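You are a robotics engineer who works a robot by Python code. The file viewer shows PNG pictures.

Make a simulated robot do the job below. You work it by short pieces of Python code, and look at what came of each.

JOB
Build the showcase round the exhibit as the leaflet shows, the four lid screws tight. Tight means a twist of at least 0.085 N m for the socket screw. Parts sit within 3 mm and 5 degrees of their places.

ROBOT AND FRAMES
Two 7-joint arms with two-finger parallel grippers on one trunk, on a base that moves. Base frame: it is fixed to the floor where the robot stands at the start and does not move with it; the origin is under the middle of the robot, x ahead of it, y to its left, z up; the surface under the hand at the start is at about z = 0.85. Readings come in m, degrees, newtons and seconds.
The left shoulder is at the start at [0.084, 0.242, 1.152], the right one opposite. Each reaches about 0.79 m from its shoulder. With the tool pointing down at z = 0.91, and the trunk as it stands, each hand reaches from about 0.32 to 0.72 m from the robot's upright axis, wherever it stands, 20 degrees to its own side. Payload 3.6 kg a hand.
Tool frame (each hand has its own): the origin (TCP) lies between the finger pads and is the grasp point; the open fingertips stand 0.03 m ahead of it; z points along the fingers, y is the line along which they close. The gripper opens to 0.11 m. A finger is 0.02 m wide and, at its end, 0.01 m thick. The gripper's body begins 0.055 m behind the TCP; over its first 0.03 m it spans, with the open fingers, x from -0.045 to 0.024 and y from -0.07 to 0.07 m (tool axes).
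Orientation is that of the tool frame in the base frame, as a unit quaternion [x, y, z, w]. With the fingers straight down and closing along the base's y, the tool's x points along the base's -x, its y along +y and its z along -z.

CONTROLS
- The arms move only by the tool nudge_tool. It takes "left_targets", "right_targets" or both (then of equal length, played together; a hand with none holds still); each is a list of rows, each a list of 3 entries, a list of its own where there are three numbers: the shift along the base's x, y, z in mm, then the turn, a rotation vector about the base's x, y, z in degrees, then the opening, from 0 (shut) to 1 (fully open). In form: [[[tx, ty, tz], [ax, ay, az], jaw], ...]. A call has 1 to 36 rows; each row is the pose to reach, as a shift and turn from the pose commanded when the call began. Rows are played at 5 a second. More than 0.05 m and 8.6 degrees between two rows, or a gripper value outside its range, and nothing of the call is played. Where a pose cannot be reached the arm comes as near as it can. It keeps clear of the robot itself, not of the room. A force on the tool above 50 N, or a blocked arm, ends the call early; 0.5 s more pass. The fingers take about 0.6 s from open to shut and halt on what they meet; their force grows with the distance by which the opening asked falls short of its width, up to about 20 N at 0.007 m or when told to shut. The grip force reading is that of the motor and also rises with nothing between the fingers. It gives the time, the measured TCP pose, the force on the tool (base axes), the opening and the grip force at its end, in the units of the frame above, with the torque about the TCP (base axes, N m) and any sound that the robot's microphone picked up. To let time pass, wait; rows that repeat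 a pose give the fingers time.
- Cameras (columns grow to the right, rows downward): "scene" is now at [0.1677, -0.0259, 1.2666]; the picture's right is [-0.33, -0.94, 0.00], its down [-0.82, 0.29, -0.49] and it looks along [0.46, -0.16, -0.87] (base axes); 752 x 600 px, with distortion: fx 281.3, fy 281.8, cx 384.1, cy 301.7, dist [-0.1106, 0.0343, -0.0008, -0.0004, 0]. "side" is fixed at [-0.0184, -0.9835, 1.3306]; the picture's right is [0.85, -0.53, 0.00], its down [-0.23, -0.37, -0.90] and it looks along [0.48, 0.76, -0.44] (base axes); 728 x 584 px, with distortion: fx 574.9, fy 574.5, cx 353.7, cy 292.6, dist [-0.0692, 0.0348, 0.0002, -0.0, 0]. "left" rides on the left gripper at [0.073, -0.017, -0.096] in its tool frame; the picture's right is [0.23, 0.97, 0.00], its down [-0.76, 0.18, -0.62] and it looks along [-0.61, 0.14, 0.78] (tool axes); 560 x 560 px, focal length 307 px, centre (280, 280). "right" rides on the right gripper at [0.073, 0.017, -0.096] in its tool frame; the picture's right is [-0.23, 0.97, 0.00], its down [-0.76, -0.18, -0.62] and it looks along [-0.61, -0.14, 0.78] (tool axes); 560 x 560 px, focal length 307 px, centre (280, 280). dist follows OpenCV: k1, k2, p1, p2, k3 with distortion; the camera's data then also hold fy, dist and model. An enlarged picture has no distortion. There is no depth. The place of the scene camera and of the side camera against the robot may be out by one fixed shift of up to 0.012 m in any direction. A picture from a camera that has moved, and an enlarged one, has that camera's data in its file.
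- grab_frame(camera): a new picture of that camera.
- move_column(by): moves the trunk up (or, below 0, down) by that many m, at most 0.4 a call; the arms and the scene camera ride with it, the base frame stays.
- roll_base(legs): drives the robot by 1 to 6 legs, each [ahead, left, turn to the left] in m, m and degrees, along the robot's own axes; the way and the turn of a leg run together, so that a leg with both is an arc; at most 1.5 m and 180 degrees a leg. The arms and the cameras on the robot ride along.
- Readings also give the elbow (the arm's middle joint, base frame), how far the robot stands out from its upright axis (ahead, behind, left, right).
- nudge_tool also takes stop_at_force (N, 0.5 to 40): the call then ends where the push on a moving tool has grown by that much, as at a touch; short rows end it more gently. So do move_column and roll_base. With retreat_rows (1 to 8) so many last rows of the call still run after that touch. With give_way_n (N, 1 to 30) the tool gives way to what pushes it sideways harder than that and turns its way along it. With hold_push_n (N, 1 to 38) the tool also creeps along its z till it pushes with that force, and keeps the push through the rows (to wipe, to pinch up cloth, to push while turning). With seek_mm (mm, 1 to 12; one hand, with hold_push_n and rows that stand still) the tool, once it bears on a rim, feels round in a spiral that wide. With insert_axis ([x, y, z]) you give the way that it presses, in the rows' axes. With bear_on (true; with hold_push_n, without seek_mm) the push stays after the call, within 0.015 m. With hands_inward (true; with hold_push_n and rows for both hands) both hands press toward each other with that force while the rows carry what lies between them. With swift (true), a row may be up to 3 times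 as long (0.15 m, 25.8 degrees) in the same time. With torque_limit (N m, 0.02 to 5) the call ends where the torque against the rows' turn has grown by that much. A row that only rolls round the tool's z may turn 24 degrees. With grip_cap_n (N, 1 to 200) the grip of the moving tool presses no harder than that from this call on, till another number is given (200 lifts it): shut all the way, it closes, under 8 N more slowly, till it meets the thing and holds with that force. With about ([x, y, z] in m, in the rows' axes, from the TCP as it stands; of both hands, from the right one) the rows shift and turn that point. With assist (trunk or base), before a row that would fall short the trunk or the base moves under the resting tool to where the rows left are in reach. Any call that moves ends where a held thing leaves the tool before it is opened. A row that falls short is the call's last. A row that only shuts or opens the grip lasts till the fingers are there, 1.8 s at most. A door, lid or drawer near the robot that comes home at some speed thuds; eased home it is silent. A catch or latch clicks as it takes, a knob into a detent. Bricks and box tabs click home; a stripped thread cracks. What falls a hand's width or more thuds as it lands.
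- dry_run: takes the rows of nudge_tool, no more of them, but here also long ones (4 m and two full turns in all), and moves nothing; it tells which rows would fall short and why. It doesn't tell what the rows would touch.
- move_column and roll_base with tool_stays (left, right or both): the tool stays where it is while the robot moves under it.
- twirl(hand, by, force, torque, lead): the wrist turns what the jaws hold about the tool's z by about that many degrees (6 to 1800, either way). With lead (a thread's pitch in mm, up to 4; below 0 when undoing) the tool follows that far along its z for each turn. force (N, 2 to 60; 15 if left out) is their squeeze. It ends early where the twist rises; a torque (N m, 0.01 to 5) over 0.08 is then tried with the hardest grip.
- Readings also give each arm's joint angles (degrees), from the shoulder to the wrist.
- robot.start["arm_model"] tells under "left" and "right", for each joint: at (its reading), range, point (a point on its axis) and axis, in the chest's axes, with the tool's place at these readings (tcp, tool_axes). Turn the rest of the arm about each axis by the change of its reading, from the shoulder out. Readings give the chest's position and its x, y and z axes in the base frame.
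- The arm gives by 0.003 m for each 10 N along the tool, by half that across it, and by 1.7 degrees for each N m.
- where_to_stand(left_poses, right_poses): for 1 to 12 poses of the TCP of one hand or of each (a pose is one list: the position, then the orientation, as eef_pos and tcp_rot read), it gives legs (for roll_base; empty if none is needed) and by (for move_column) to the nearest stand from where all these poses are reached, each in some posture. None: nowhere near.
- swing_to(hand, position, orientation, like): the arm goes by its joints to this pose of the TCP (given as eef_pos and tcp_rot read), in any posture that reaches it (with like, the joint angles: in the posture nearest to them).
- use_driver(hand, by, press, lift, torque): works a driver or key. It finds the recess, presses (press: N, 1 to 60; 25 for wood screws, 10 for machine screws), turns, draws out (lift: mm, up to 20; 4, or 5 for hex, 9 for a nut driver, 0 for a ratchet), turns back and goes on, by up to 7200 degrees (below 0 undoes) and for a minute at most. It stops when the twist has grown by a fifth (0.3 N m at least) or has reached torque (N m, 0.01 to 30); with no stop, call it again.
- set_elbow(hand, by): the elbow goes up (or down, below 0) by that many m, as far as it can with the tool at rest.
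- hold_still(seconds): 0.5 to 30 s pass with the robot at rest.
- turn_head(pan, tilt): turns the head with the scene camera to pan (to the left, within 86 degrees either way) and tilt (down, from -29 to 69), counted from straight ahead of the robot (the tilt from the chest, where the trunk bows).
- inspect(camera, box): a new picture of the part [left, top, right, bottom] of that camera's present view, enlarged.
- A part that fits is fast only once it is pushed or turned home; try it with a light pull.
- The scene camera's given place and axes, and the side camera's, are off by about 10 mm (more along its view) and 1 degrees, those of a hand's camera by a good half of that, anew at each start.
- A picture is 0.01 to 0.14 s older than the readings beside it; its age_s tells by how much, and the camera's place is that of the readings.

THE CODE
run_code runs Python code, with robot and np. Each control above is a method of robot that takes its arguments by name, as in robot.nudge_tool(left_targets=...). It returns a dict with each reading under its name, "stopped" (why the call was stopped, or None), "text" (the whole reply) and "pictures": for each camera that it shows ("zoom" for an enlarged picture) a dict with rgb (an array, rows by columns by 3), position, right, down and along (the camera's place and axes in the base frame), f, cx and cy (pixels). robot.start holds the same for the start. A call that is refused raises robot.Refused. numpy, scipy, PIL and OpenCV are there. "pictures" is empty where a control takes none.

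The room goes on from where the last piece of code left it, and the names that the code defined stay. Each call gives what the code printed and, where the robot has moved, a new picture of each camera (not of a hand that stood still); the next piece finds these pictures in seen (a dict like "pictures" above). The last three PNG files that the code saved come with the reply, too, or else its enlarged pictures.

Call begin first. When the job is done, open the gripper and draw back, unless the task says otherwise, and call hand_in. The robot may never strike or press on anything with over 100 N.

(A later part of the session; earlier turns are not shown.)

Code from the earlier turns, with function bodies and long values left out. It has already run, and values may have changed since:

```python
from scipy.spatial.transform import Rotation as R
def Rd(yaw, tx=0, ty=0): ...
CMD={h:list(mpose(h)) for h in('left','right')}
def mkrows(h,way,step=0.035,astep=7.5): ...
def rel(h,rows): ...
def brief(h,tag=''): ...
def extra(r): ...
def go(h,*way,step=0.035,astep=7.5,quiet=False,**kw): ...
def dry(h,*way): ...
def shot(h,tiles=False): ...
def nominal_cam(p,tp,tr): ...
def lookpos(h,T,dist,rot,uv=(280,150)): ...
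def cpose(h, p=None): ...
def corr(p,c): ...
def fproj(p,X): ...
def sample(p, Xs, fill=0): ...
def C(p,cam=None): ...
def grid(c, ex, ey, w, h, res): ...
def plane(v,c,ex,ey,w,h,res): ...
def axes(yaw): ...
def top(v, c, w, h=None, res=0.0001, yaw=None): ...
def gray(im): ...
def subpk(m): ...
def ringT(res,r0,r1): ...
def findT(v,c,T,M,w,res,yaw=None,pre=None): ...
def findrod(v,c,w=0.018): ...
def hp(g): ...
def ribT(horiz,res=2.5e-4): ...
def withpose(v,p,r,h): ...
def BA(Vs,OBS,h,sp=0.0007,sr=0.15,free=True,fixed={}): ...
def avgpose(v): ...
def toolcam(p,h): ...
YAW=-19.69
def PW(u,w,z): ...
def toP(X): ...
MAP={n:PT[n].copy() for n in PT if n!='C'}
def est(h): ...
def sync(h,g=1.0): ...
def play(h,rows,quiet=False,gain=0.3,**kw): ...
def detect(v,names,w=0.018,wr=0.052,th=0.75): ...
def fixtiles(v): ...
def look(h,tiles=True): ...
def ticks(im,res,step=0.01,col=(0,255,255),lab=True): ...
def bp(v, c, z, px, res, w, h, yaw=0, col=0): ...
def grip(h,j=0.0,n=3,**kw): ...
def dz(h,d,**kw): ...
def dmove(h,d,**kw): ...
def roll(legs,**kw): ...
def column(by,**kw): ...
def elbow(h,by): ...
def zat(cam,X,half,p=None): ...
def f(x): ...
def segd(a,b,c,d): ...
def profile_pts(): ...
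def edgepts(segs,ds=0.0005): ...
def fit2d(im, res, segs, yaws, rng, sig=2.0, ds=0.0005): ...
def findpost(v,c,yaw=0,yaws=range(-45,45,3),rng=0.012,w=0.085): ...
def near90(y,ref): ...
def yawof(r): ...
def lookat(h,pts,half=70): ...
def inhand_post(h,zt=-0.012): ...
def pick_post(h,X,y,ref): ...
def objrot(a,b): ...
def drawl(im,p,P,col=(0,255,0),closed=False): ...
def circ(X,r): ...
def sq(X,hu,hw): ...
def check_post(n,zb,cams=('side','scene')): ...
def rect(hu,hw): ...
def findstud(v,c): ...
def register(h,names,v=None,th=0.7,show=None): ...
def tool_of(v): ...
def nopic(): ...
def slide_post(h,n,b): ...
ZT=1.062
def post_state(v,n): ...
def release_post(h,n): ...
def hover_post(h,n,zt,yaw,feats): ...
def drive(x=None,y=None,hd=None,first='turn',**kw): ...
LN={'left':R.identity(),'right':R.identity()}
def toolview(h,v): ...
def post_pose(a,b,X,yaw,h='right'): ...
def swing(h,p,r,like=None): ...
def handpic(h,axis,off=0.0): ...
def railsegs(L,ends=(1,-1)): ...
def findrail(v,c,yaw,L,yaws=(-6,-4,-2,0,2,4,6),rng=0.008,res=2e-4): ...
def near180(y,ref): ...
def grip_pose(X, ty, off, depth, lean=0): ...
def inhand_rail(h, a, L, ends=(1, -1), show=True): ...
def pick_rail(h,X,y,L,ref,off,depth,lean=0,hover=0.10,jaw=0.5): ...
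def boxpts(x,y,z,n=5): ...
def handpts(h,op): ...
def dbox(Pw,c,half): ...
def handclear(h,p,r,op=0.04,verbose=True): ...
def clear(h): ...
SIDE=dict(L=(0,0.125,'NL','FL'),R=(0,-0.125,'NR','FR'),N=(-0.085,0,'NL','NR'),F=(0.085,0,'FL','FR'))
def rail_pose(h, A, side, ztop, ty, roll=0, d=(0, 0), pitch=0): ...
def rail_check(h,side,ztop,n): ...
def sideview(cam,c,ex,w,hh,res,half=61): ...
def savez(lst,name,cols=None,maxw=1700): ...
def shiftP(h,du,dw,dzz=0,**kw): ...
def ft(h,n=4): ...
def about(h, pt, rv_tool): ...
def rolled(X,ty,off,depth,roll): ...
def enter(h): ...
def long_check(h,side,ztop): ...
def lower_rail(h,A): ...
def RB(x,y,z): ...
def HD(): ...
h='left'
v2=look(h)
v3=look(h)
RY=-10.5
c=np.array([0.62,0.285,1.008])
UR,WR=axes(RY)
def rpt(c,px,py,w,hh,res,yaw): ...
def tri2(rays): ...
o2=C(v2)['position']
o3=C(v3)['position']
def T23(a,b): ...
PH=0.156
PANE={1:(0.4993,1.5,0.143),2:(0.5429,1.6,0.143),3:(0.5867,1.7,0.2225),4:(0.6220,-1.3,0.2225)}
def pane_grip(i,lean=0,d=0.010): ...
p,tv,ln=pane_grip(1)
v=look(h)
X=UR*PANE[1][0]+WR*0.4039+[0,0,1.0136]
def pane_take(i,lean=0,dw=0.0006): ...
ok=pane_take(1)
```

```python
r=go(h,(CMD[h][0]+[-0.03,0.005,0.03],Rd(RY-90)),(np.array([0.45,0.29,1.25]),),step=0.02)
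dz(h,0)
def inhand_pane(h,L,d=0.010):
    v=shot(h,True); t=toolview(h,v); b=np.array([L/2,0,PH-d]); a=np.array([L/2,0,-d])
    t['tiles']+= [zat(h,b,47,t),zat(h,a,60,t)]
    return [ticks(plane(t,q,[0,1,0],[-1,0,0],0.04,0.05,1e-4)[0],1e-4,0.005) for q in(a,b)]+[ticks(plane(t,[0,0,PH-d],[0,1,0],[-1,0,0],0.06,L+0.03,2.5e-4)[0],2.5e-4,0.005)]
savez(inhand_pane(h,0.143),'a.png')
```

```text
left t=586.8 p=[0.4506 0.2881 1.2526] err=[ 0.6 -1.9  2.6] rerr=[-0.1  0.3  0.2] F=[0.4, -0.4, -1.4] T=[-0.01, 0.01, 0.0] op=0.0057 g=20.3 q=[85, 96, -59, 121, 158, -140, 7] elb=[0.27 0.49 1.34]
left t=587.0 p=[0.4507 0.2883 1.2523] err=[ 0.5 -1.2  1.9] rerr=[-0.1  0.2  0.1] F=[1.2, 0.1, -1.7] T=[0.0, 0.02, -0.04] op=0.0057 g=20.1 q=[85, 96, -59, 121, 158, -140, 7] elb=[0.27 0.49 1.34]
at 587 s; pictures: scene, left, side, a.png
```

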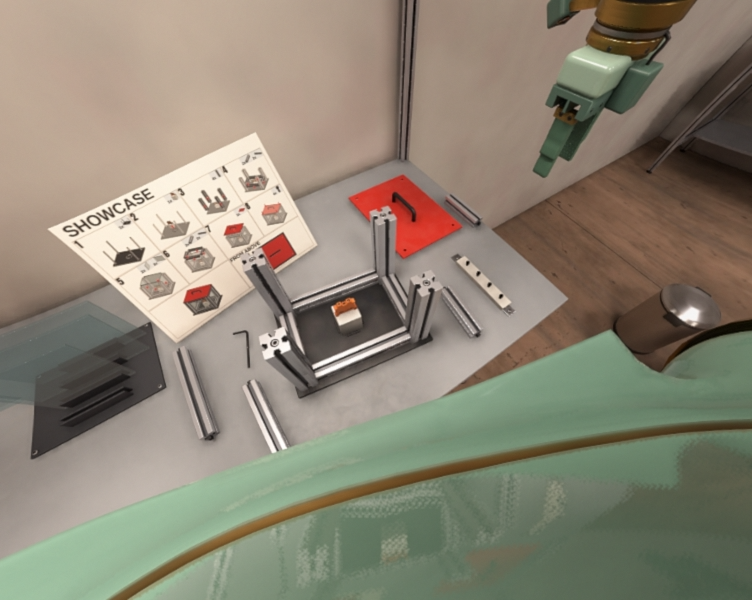

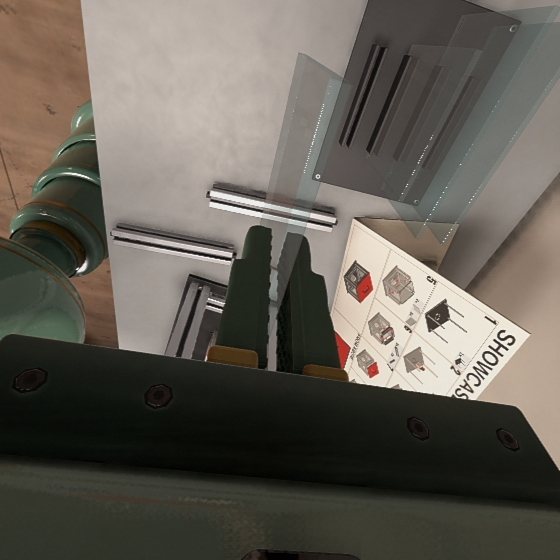

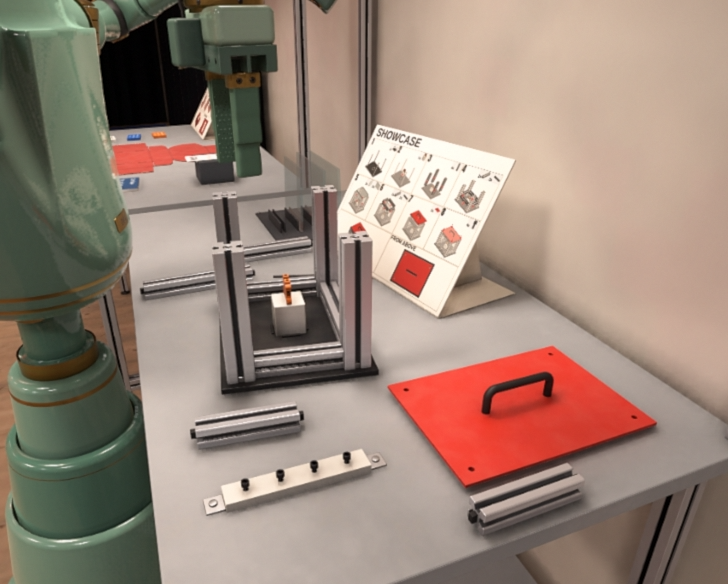

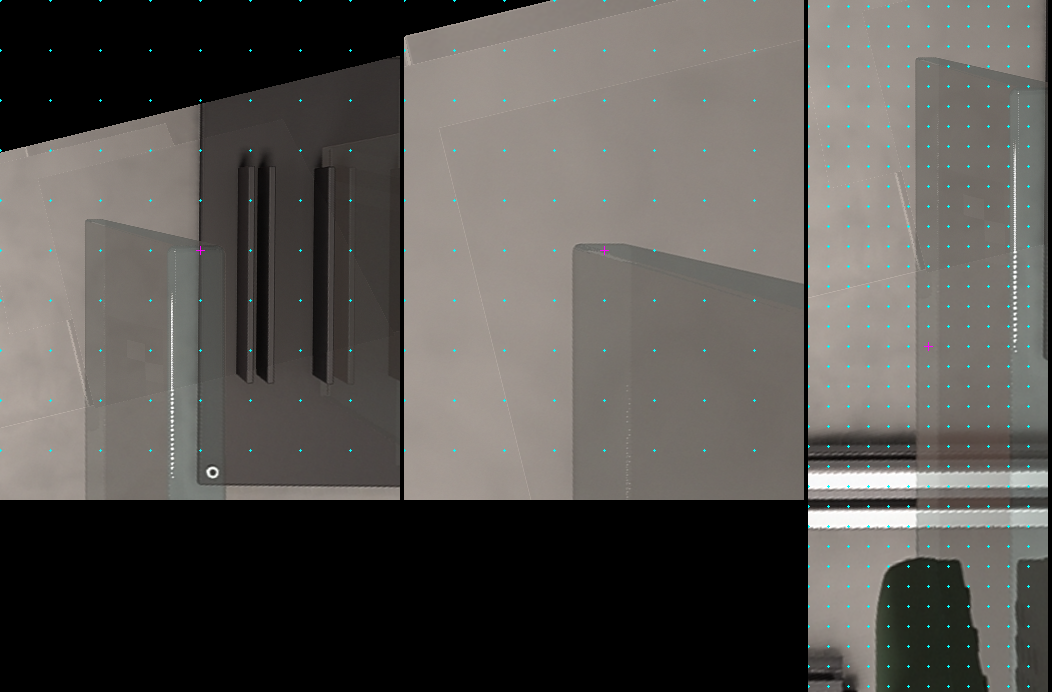

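```python
r=go('right',(RB(0.27,-0.50,1.25),Rd(-195)))
B=np.array([0.0005,-0.0002,PH-0.010])   # middle of the pane's bottom edge in the unleaned tool frame
def pane_pose(side,zb,ty,d=(0,0)):
    tv=Rd(ty); c=PW(SIDE[side][0]+d[0],SIDE[side][1]+d[1],zb); return c-tv.apply(B),tv*LN[h]
p,tr=pane_pose('R',1.09,YAW)
way=[(np.array([0.46,0.10,1.26]),Rd(-75)),(np.array([0.38,-0.15,1.26]),Rd(-40)),(p,tr)]
dry(h,*way,(p-[0,0,0.21],))
```

```text
right t=588.7 p=[ 0.0286 -0.564   1.2493] err=[-0.3  0.8 -0.7] rerr=[ 0.2 -0.  -0.1] F=[-1.2, 0.1, -0.5] T=[-0.02, 0.01, 0.02] op=0.0547 g=0.1 q=[130, 101, -100, 118, -153, 160, -61] elb=[-0.22 -0.51  1.31]
every row is in reach
at 589 s; pictures: scene, right, side
```

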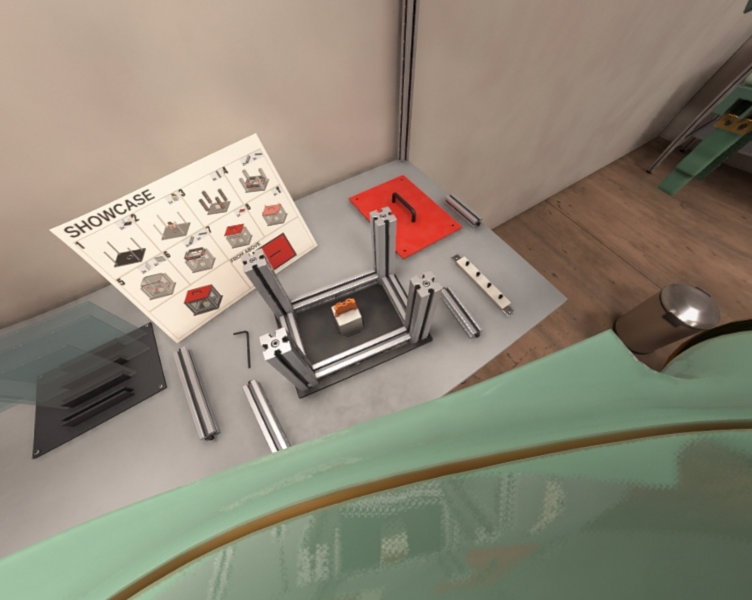

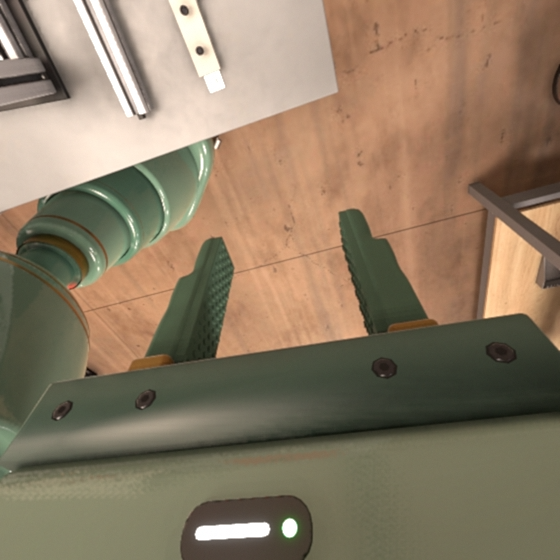

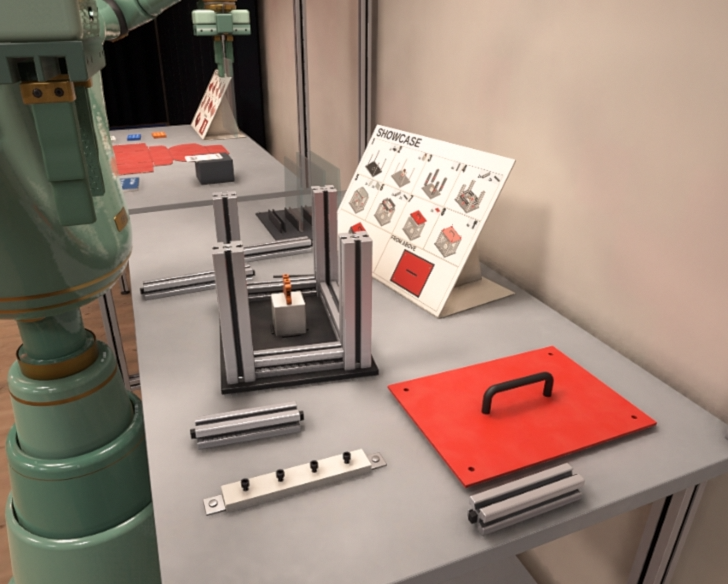

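```python
r=go(h,*way,step=0.025,astep=5); dz(h,0)
def pane_check(side,n,far,zb):
    v=look(h,False); u,w=SIDE[side][:2]; ims=[]
    def face(n):
        Pn=toP(MAP[n]); e=np.array([Pn[0]-u,Pn[1]-w]); e/=np.linalg.norm(e); return PW(Pn[0]-0.02*e[0],Pn[1]-0.02*e[1],ZT)
    F=face(n); G=face(far); v['tiles']=[zat(h,F,47,v),zat(h,G,47,v)]
    F2=F.copy(); F2[2]=zb
    ims=[ticks(top(v,F,0.05,res=1e-4)[0],1e-4,0.005),ticks(top(v,F2,0.05,res=1e-4)[0],1e-4,0.005),ticks(top(v,G,0.05,res=1e-4)[0],1e-4,0.005)]
    return ims+[zat('scene',F,62)['rgb'],zat('scene',G,62)['rgb'],zat('side',F,61)['rgb'],zat('side',G,61)['rgb']]
print(toP(est(h)[0]+(est(h)[1]*LN[h].inv()).apply(B)))
savez(pane_check('R','NR','FR',1.09)[:5],'a.png',3)
```

```text
left t=594.6 p=[ 0.3019 -0.3182  1.2351] err=[ 0.6 -1.2 -0.9] rerr=[ 0.2  0.1 -0. ] F=[0.2, -0.3, -1.9] T=[0.03, -0.02, -0.04] op=0.0057 g=19.6 q=[110, -19, -92, 58, 144, -113, 119] elb=[ 0.33 -0.03  1.4 ]
left t=595.4 p=[ 0.3022 -0.3178  1.2353] err=[ 0.9 -0.6 -0.4] rerr=[ 0.1  0.2 -0. ] F=[-0.4, -0.2, -1.2] T=[0.0, 0.0, 0.0] op=0.0057 g=20.4 q=[110, -19, -92, 57, 144, -113, 119] elb=[ 0.33 -0.03  1.4 ]
[-0.0001 -0.125   1.0891]
at 595 s; pictures: scene, left, side, a.png
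```

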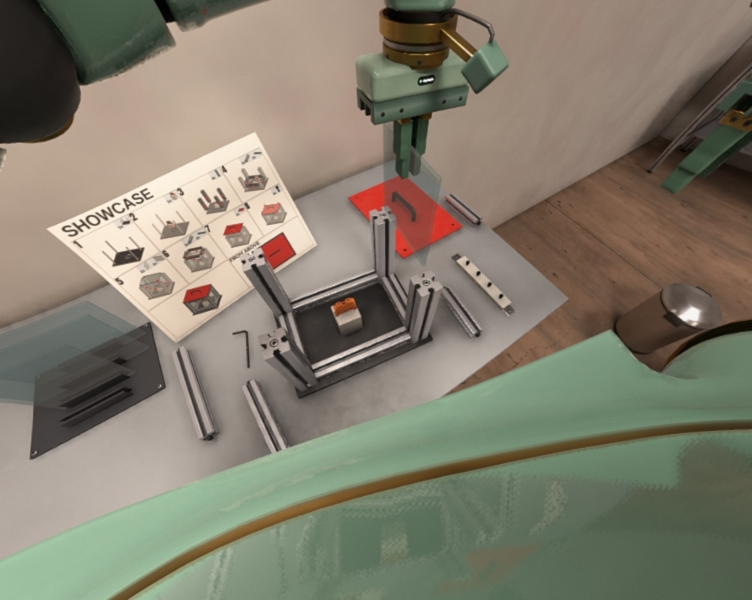

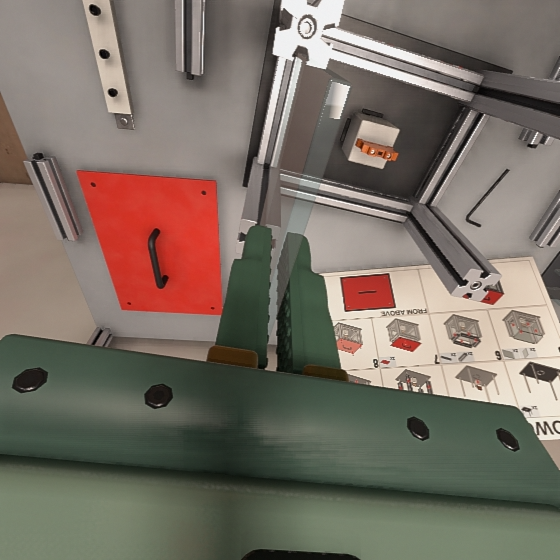

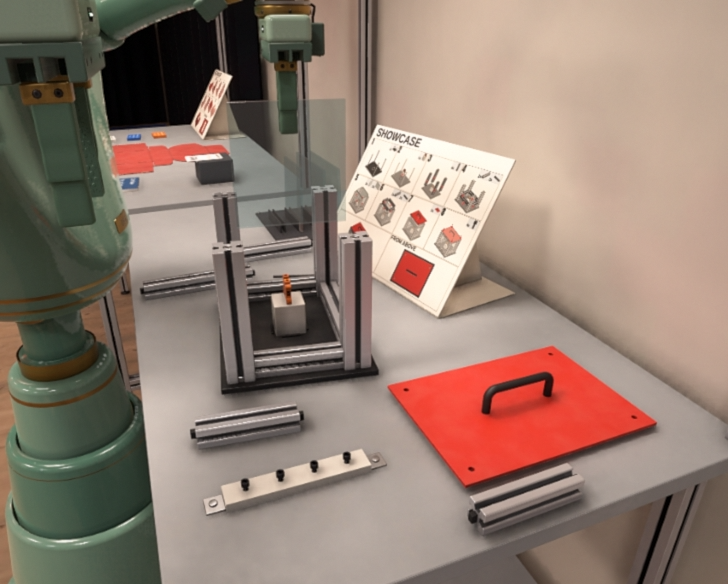

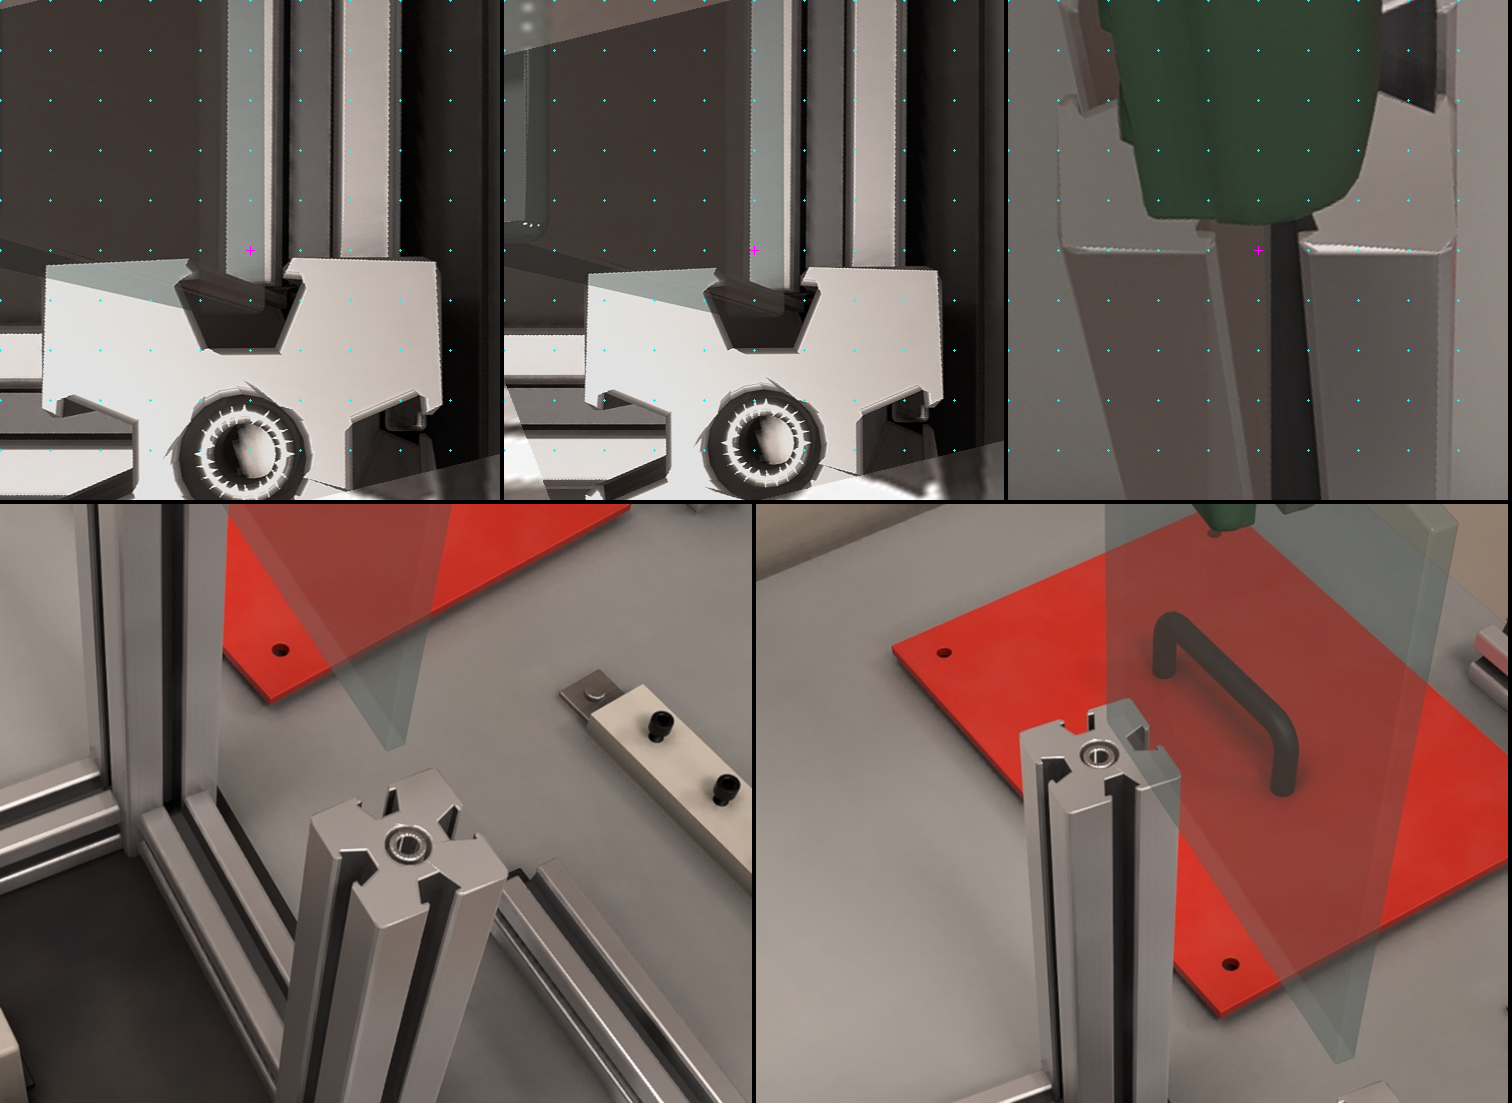

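```python
def pb(): 
    p,r=est(h); return toP(p+(r*LN[h].inv()).apply(B))
p,tr=pane_pose('R',1.0655,YAW,(0,0.0006)); go(h,(p,tr),step=0.004,stop_at_force=3,gain=0); print(pb())
savez(pane_check('R','NR','FR',pb()[2])[:5],'a.png',3)
```

```text
left t=597.2 p=[ 0.3023 -0.3161  1.2132] err=[0.8 0.4 1.7] rerr=[ 0.1  0.1 -0. ] F=[-0.1, 0.0, -2.9] T=[0.0, 0.01, 0.01] op=0.0057 g=20.1 q=[107, -18, -93, 60, 141, -110, 119] elb=[ 0.34 -0.03  1.39]
[-0.0003 -0.1234  1.0655]
at 597 s; pictures: scene, left, side, a.png
```

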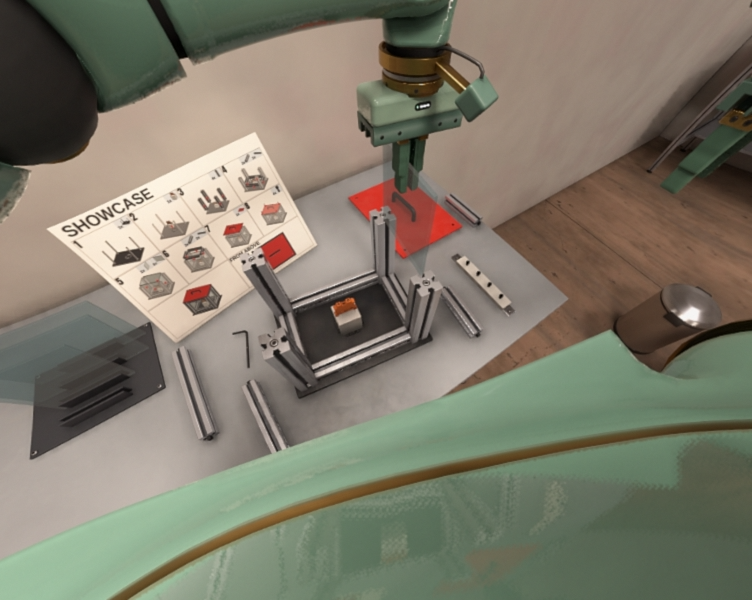

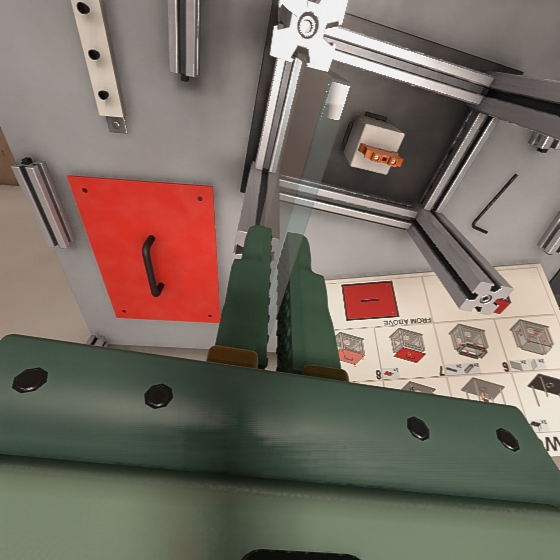

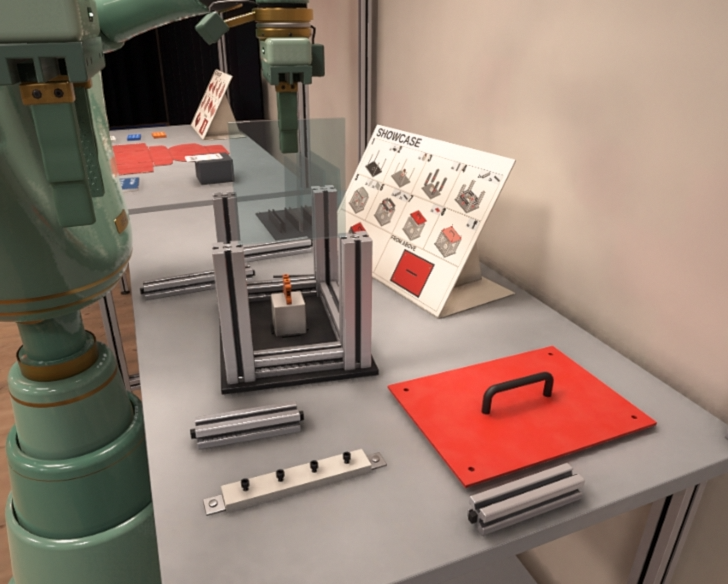

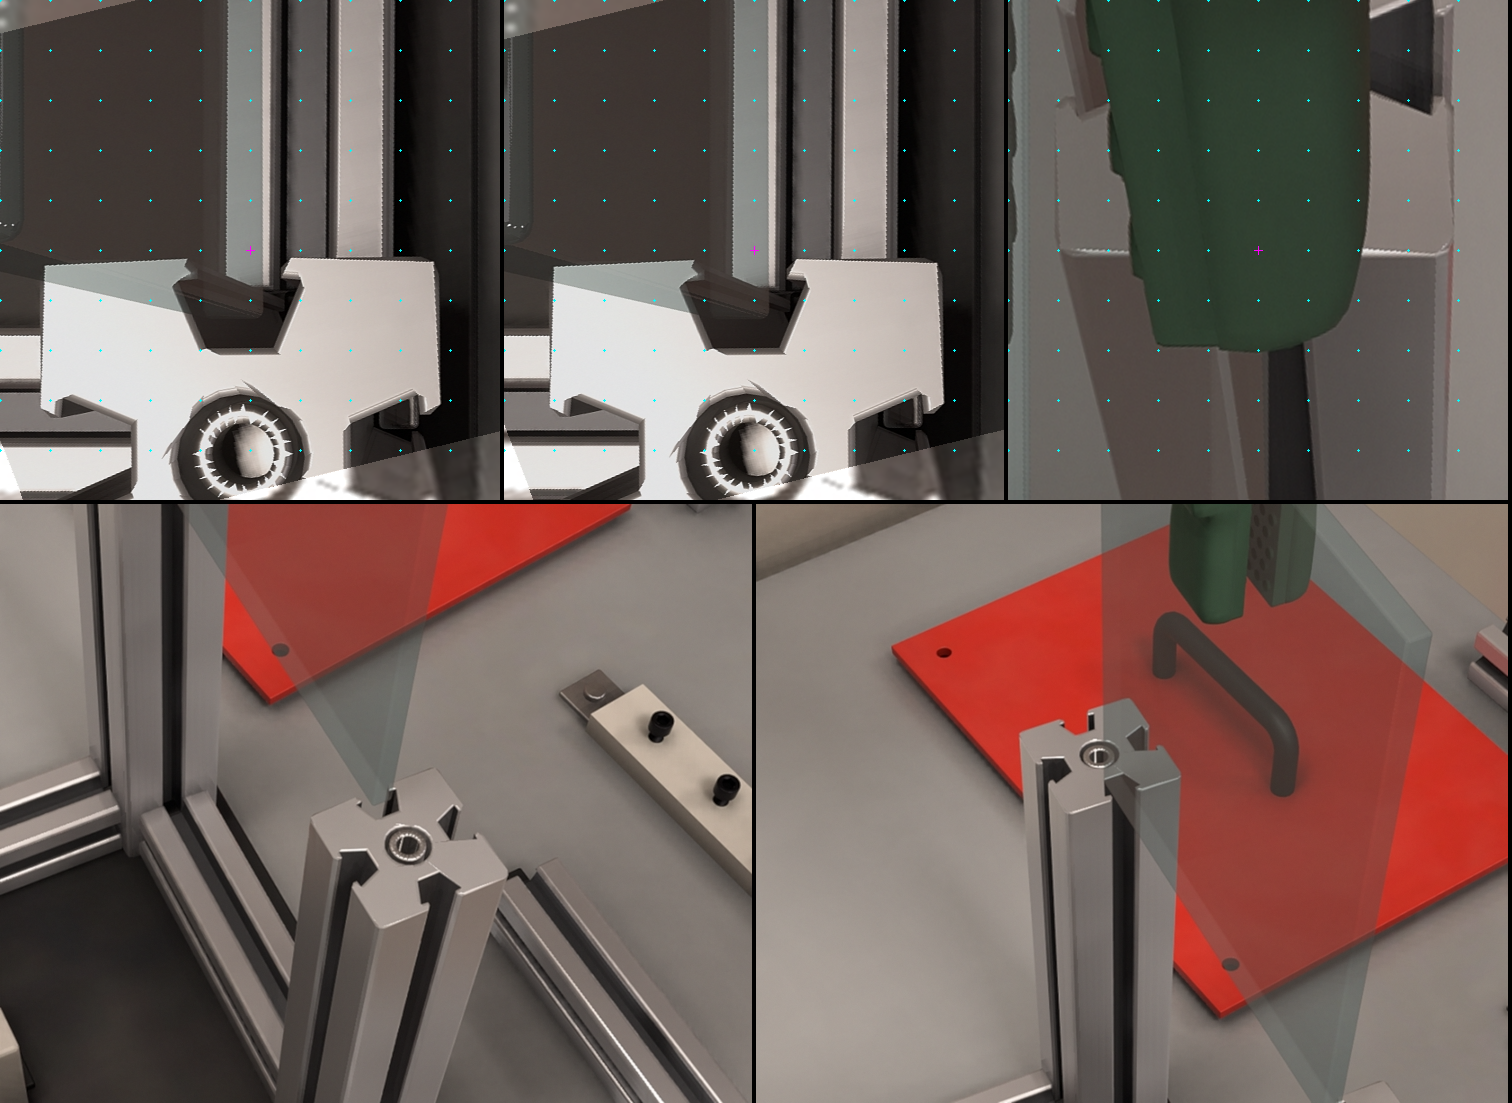

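```python
shiftP(h,0,-0.5,0,quiet=True)
def pane_enter():
    r=dz(h,-0.008,step=0.001,stop_at_force=2.5,gain=0)
    if not r['bad']: r=dz(h,-0.02,step=0.004,stop_at_force=3,gain=0)
    print(pb()); return not r['bad']
ok=pane_enter()
savez(pane_check('R','NR','FR',pb()[2])[:5],'a.png',3)
```

```text
left t=599.5 p=[ 0.3006 -0.3178  1.204 ] err=[-0.8 -0.9  0.5] rerr=[-0.  -0.2  0.1] F=[-0.4, 0.0, -1.8] T=[0.01, 0.03, 0.04] op=0.0057 g=20.4 q=[106, -18, -94, 61, 139, -109, 119] elb=[ 0.34 -0.03  1.39]
left t=601.0 p=[ 0.3016 -0.3164  1.1837] err=[0.2 0.5 0.2] rerr=[-0.  -0.2  0.1] F=[1.2, -1.0, -2.0] T=[-0.02, 0.02, 0.02] op=0.0057 g=20.1 q=[104, -18, -95, 62, 137, -107, 118] elb=[ 0.35 -0.03  1.38]
[ 0.0005 -0.1244  1.0378]
at 601 s; pictures: scene, left, side, a.png
```

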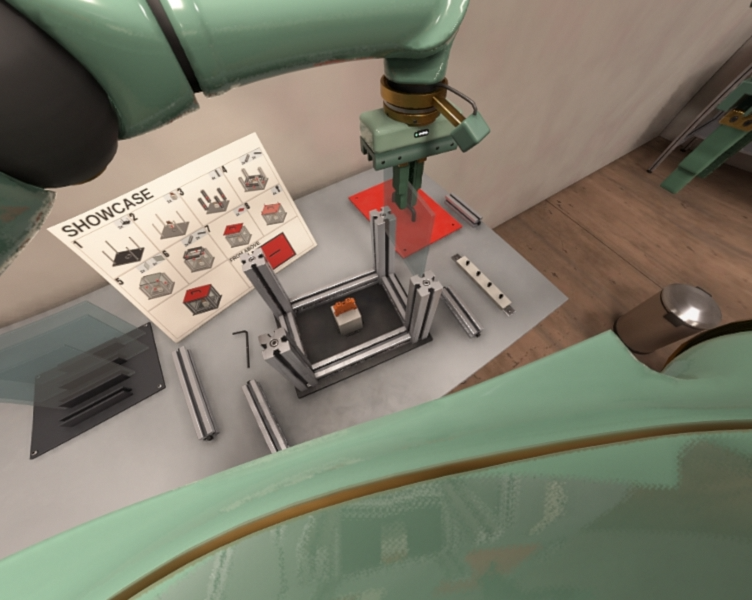

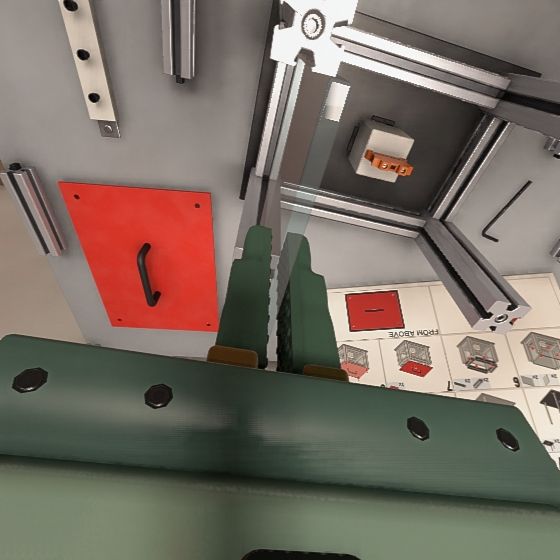

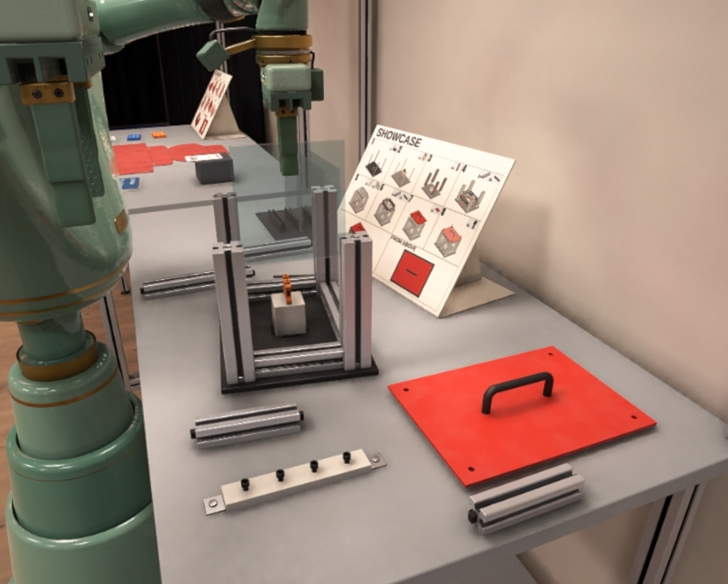

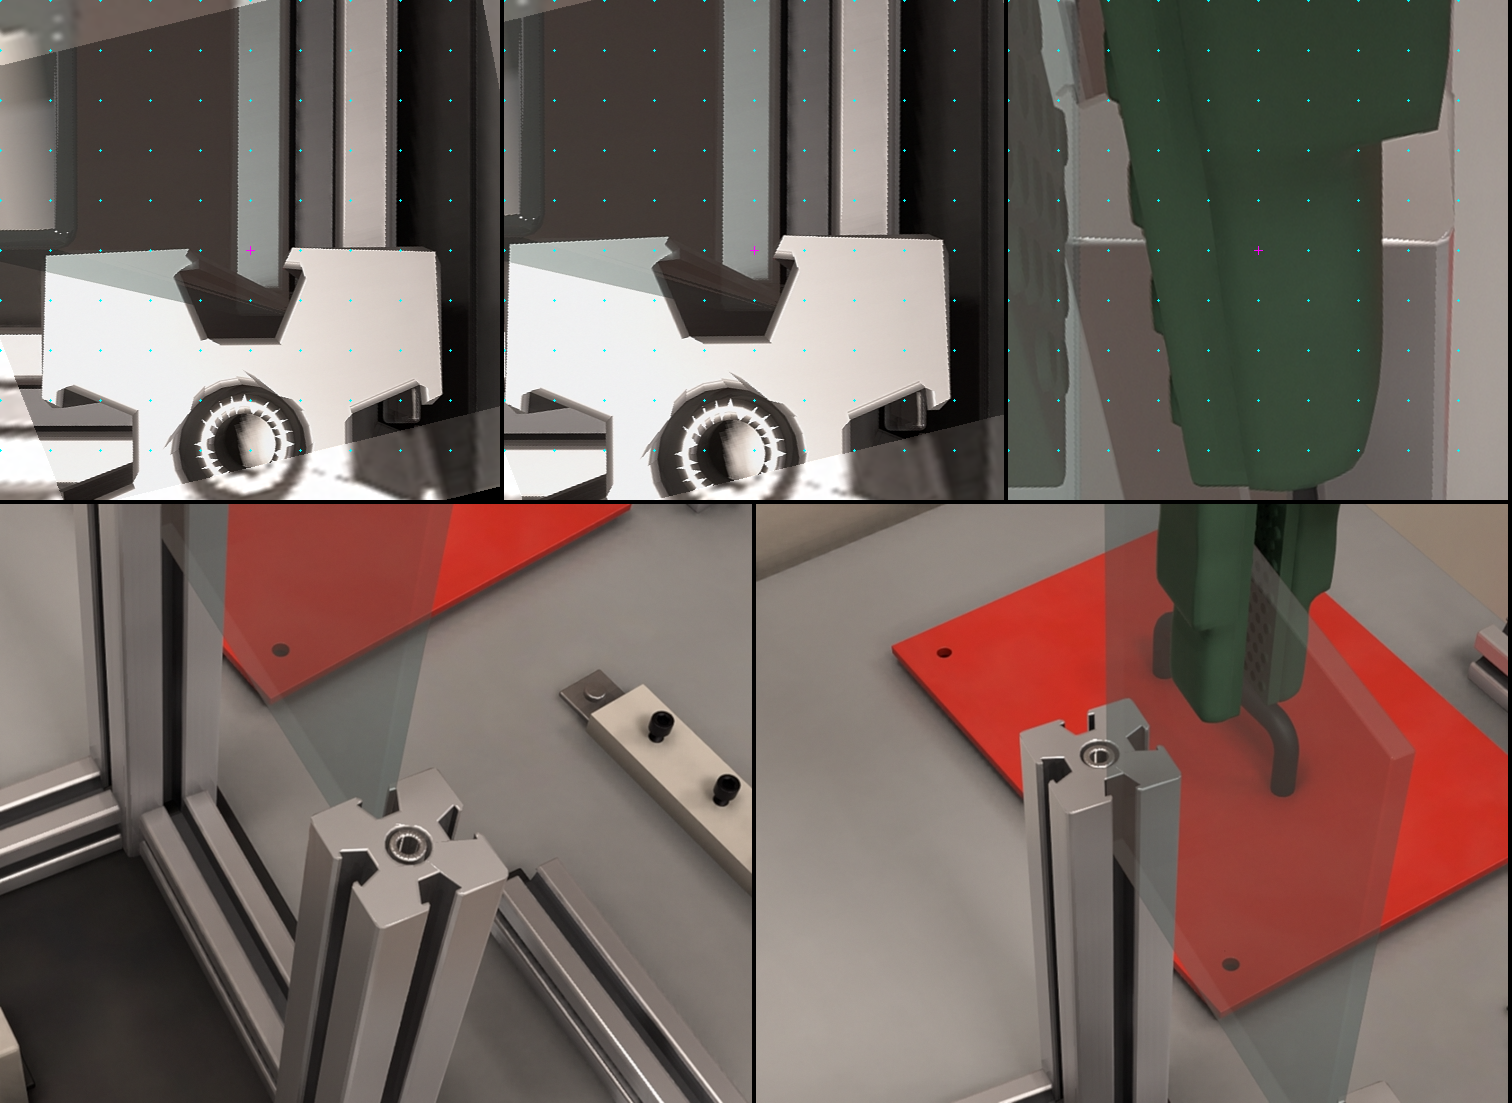

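```python
def pane_lower():
    r=dz(h,0.897-pb()[2],step=0.01,stop_at_force=4,gain=0); print(pb())
    if r['bad']: return False
    r=dz(h,-0.018,step=0.001,stop_at_force=4,gain=0); print(pb())
    return pb()[2]<0.888
ok=pane_lower(); print(ok)
savez([zat('scene',PW(0.03,-0.125,0.89),62)['rgb'],zat('side',PW(0,-0.125,0.96),110)['rgb']],'a.png',3)
```

```text
left t=607.2 p=[ 0.3013 -0.3153  1.0427] err=[-0.1  1.6  0. ] rerr=[-0.2 -0.3  0.1] F=[0.6, 0.7, -1.6] T=[0.0, 0.0, 0.02] op=0.0057 g=20.3 q=[88, -19, -102, 59, 119, -93, 112] elb=[ 0.34 -0.04  1.29]
[-0.0004 -0.1243  0.8964]
   >> stopped in row 15 (left hand): the force on the tool changed by as much as was asked; the commanded pose now lies on the row's line, as far along as the tool got
STOP left t=610.8 p=[ 0.3007 -0.3176  1.0318] err=[ -0.7  -0.7 -10.9] rerr=[-0.  -0.2  0.1] F=[0.8, 0.1, -1.5] T=[0.01, 0.01, 0.02] op=0.0057 g=20.0 q=[86, -19, -103, 58, 118, -92, 111] elb=[ 0.34 -0.03  1.28]
[ 0.0005 -0.1254  0.8855]
True
at 611 s; pictures: scene, left, side, a.png
```

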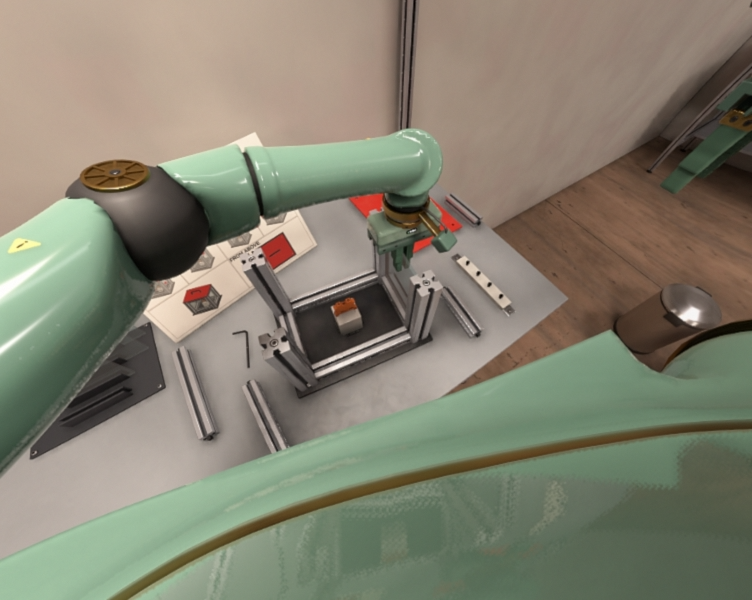

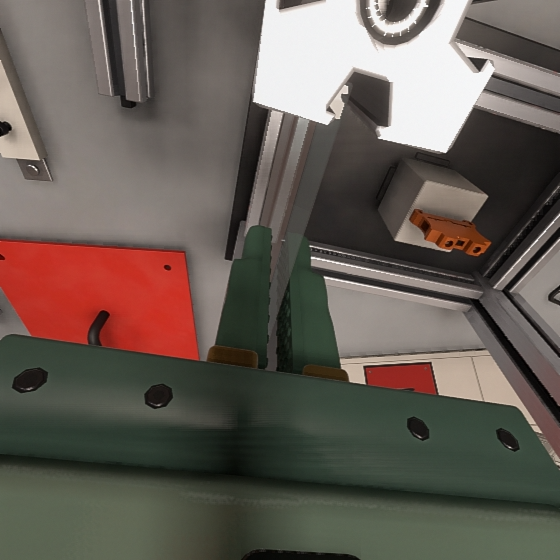

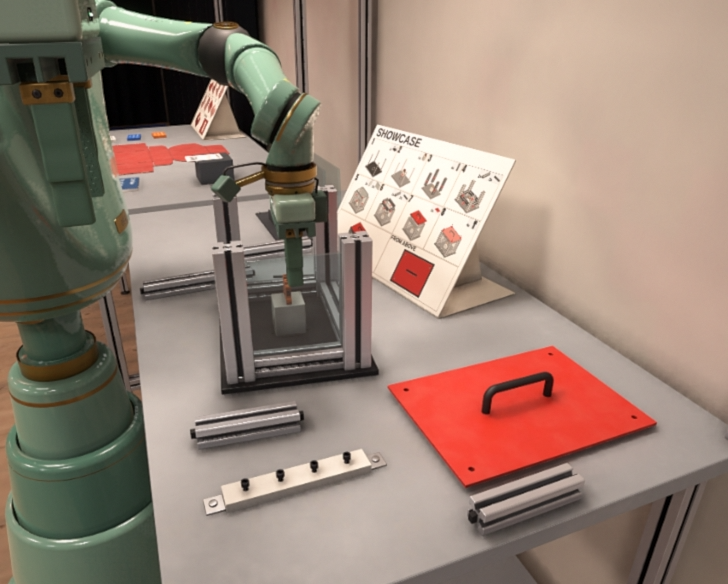

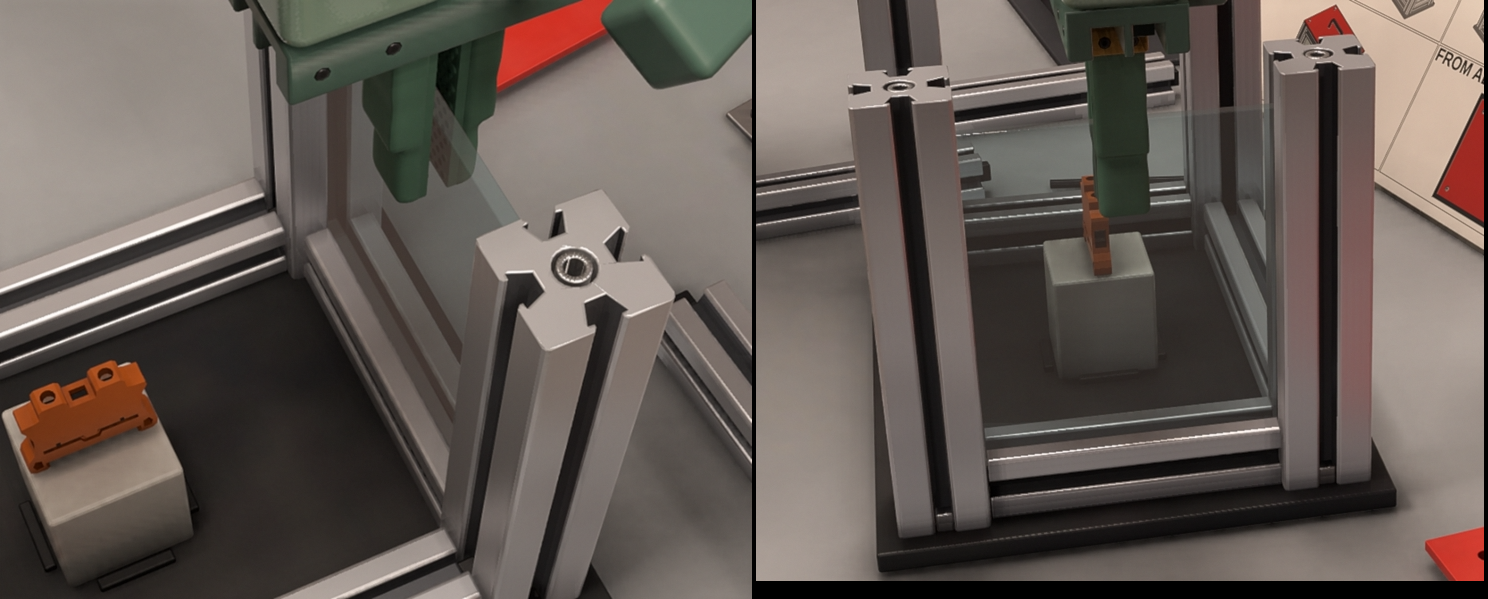

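```python
def pane_release():
    grip(h,0.2); r=dz(h,0.05,step=0.006,stop_at_force=3,gain=0)
    if not r['bad']: r=dz(h,0.08,step=0.02)
    return not r['bad']
def pane_hover(i,lean=0):
    p,tv,ln=pane_grip(i,lean)
    r=go(h,(np.array([0.46,0.08,1.19]),Rd(-70)),(p+[-0.02,0,0.15],tv*ln,0.18),(p-tv.apply([0,0,0.055]),),step=0.03); dz(h,0)
    v=look(h); X=UR*PANE[i][0]+WR*0.4039+[0,0,1.0136]
    print(est(h)[0]@UR,est(h)[0]@WR)
    return ticks(top(v,X,PANE[i][2]+0.02,0.06,res=1.5e-4,yaw=RY)[0],1.5e-4,0.005)
assert pane_release()
savez([pane_hover(2)],'a.png')
```

```text
left t=611.8 p=[ 0.3004 -0.3173  1.0318] err=[-0.6  0.2  0.3] rerr=[-0.   0.   0.1] F=[0.1, -0.1, -0.2] T=[0.05, 0.03, -0.01] op=0.0219 g=0.1 q=[86, -19, -103, 58, 117, -92, 112] elb=[ 0.34 -0.03  1.28]
left t=614.4 p=[ 0.3006 -0.3165  1.0813] err=[-0.4  1.  -0.2] rerr=[-0.   0.   0.1] F=[-0.6, -0.5, -0.4] T=[0.0, -0.01, 0.0] op=0.0219 g=0.0 q=[92, -18, -100, 62, 123, -97, 115] elb=[ 0.34 -0.03  1.32]
left t=615.7 p=[ 0.3005 -0.3169  1.1611] err=[-0.5  0.6 -0.4] rerr=[-0.   0.   0.1] F=[0.9, 0.1, 0.8] T=[0.0, -0.03, 0.01] op=0.0219 g=0.0 q=[101, -18, -95, 62, 133, -105, 118] elb=[ 0.34 -0.03  1.36]
left t=621.8 p=[0.6094 0.2994 1.0587] err=[0.8 1.4 0.1] rerr=[-0.2  0.1  0. ] F=[-0.2, 0.1, 0.5] T=[-0.01, 0.0, 0.01] op=0.0197 g=0.1 q=[70, 75, -75, 82, 117, -101, -37] elb=[0.35 0.43 1.29]
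left t=622.1 p=[0.6094 0.2999 1.0589] err=[0.4 1.5 0.3] rerr=[-0.2 -0.1  0. ] F=[0.1, -0.4, -0.2] T=[0.0, -0.01, 0.0] op=0.0197 g=0.0 q=[70, 75, -75, 82, 117, -101, -37] elb=[0.35 0.43 1.29]
0.54499653763833 0.4058947388848296
at 622 s; pictures: scene, left, side, a.png
```

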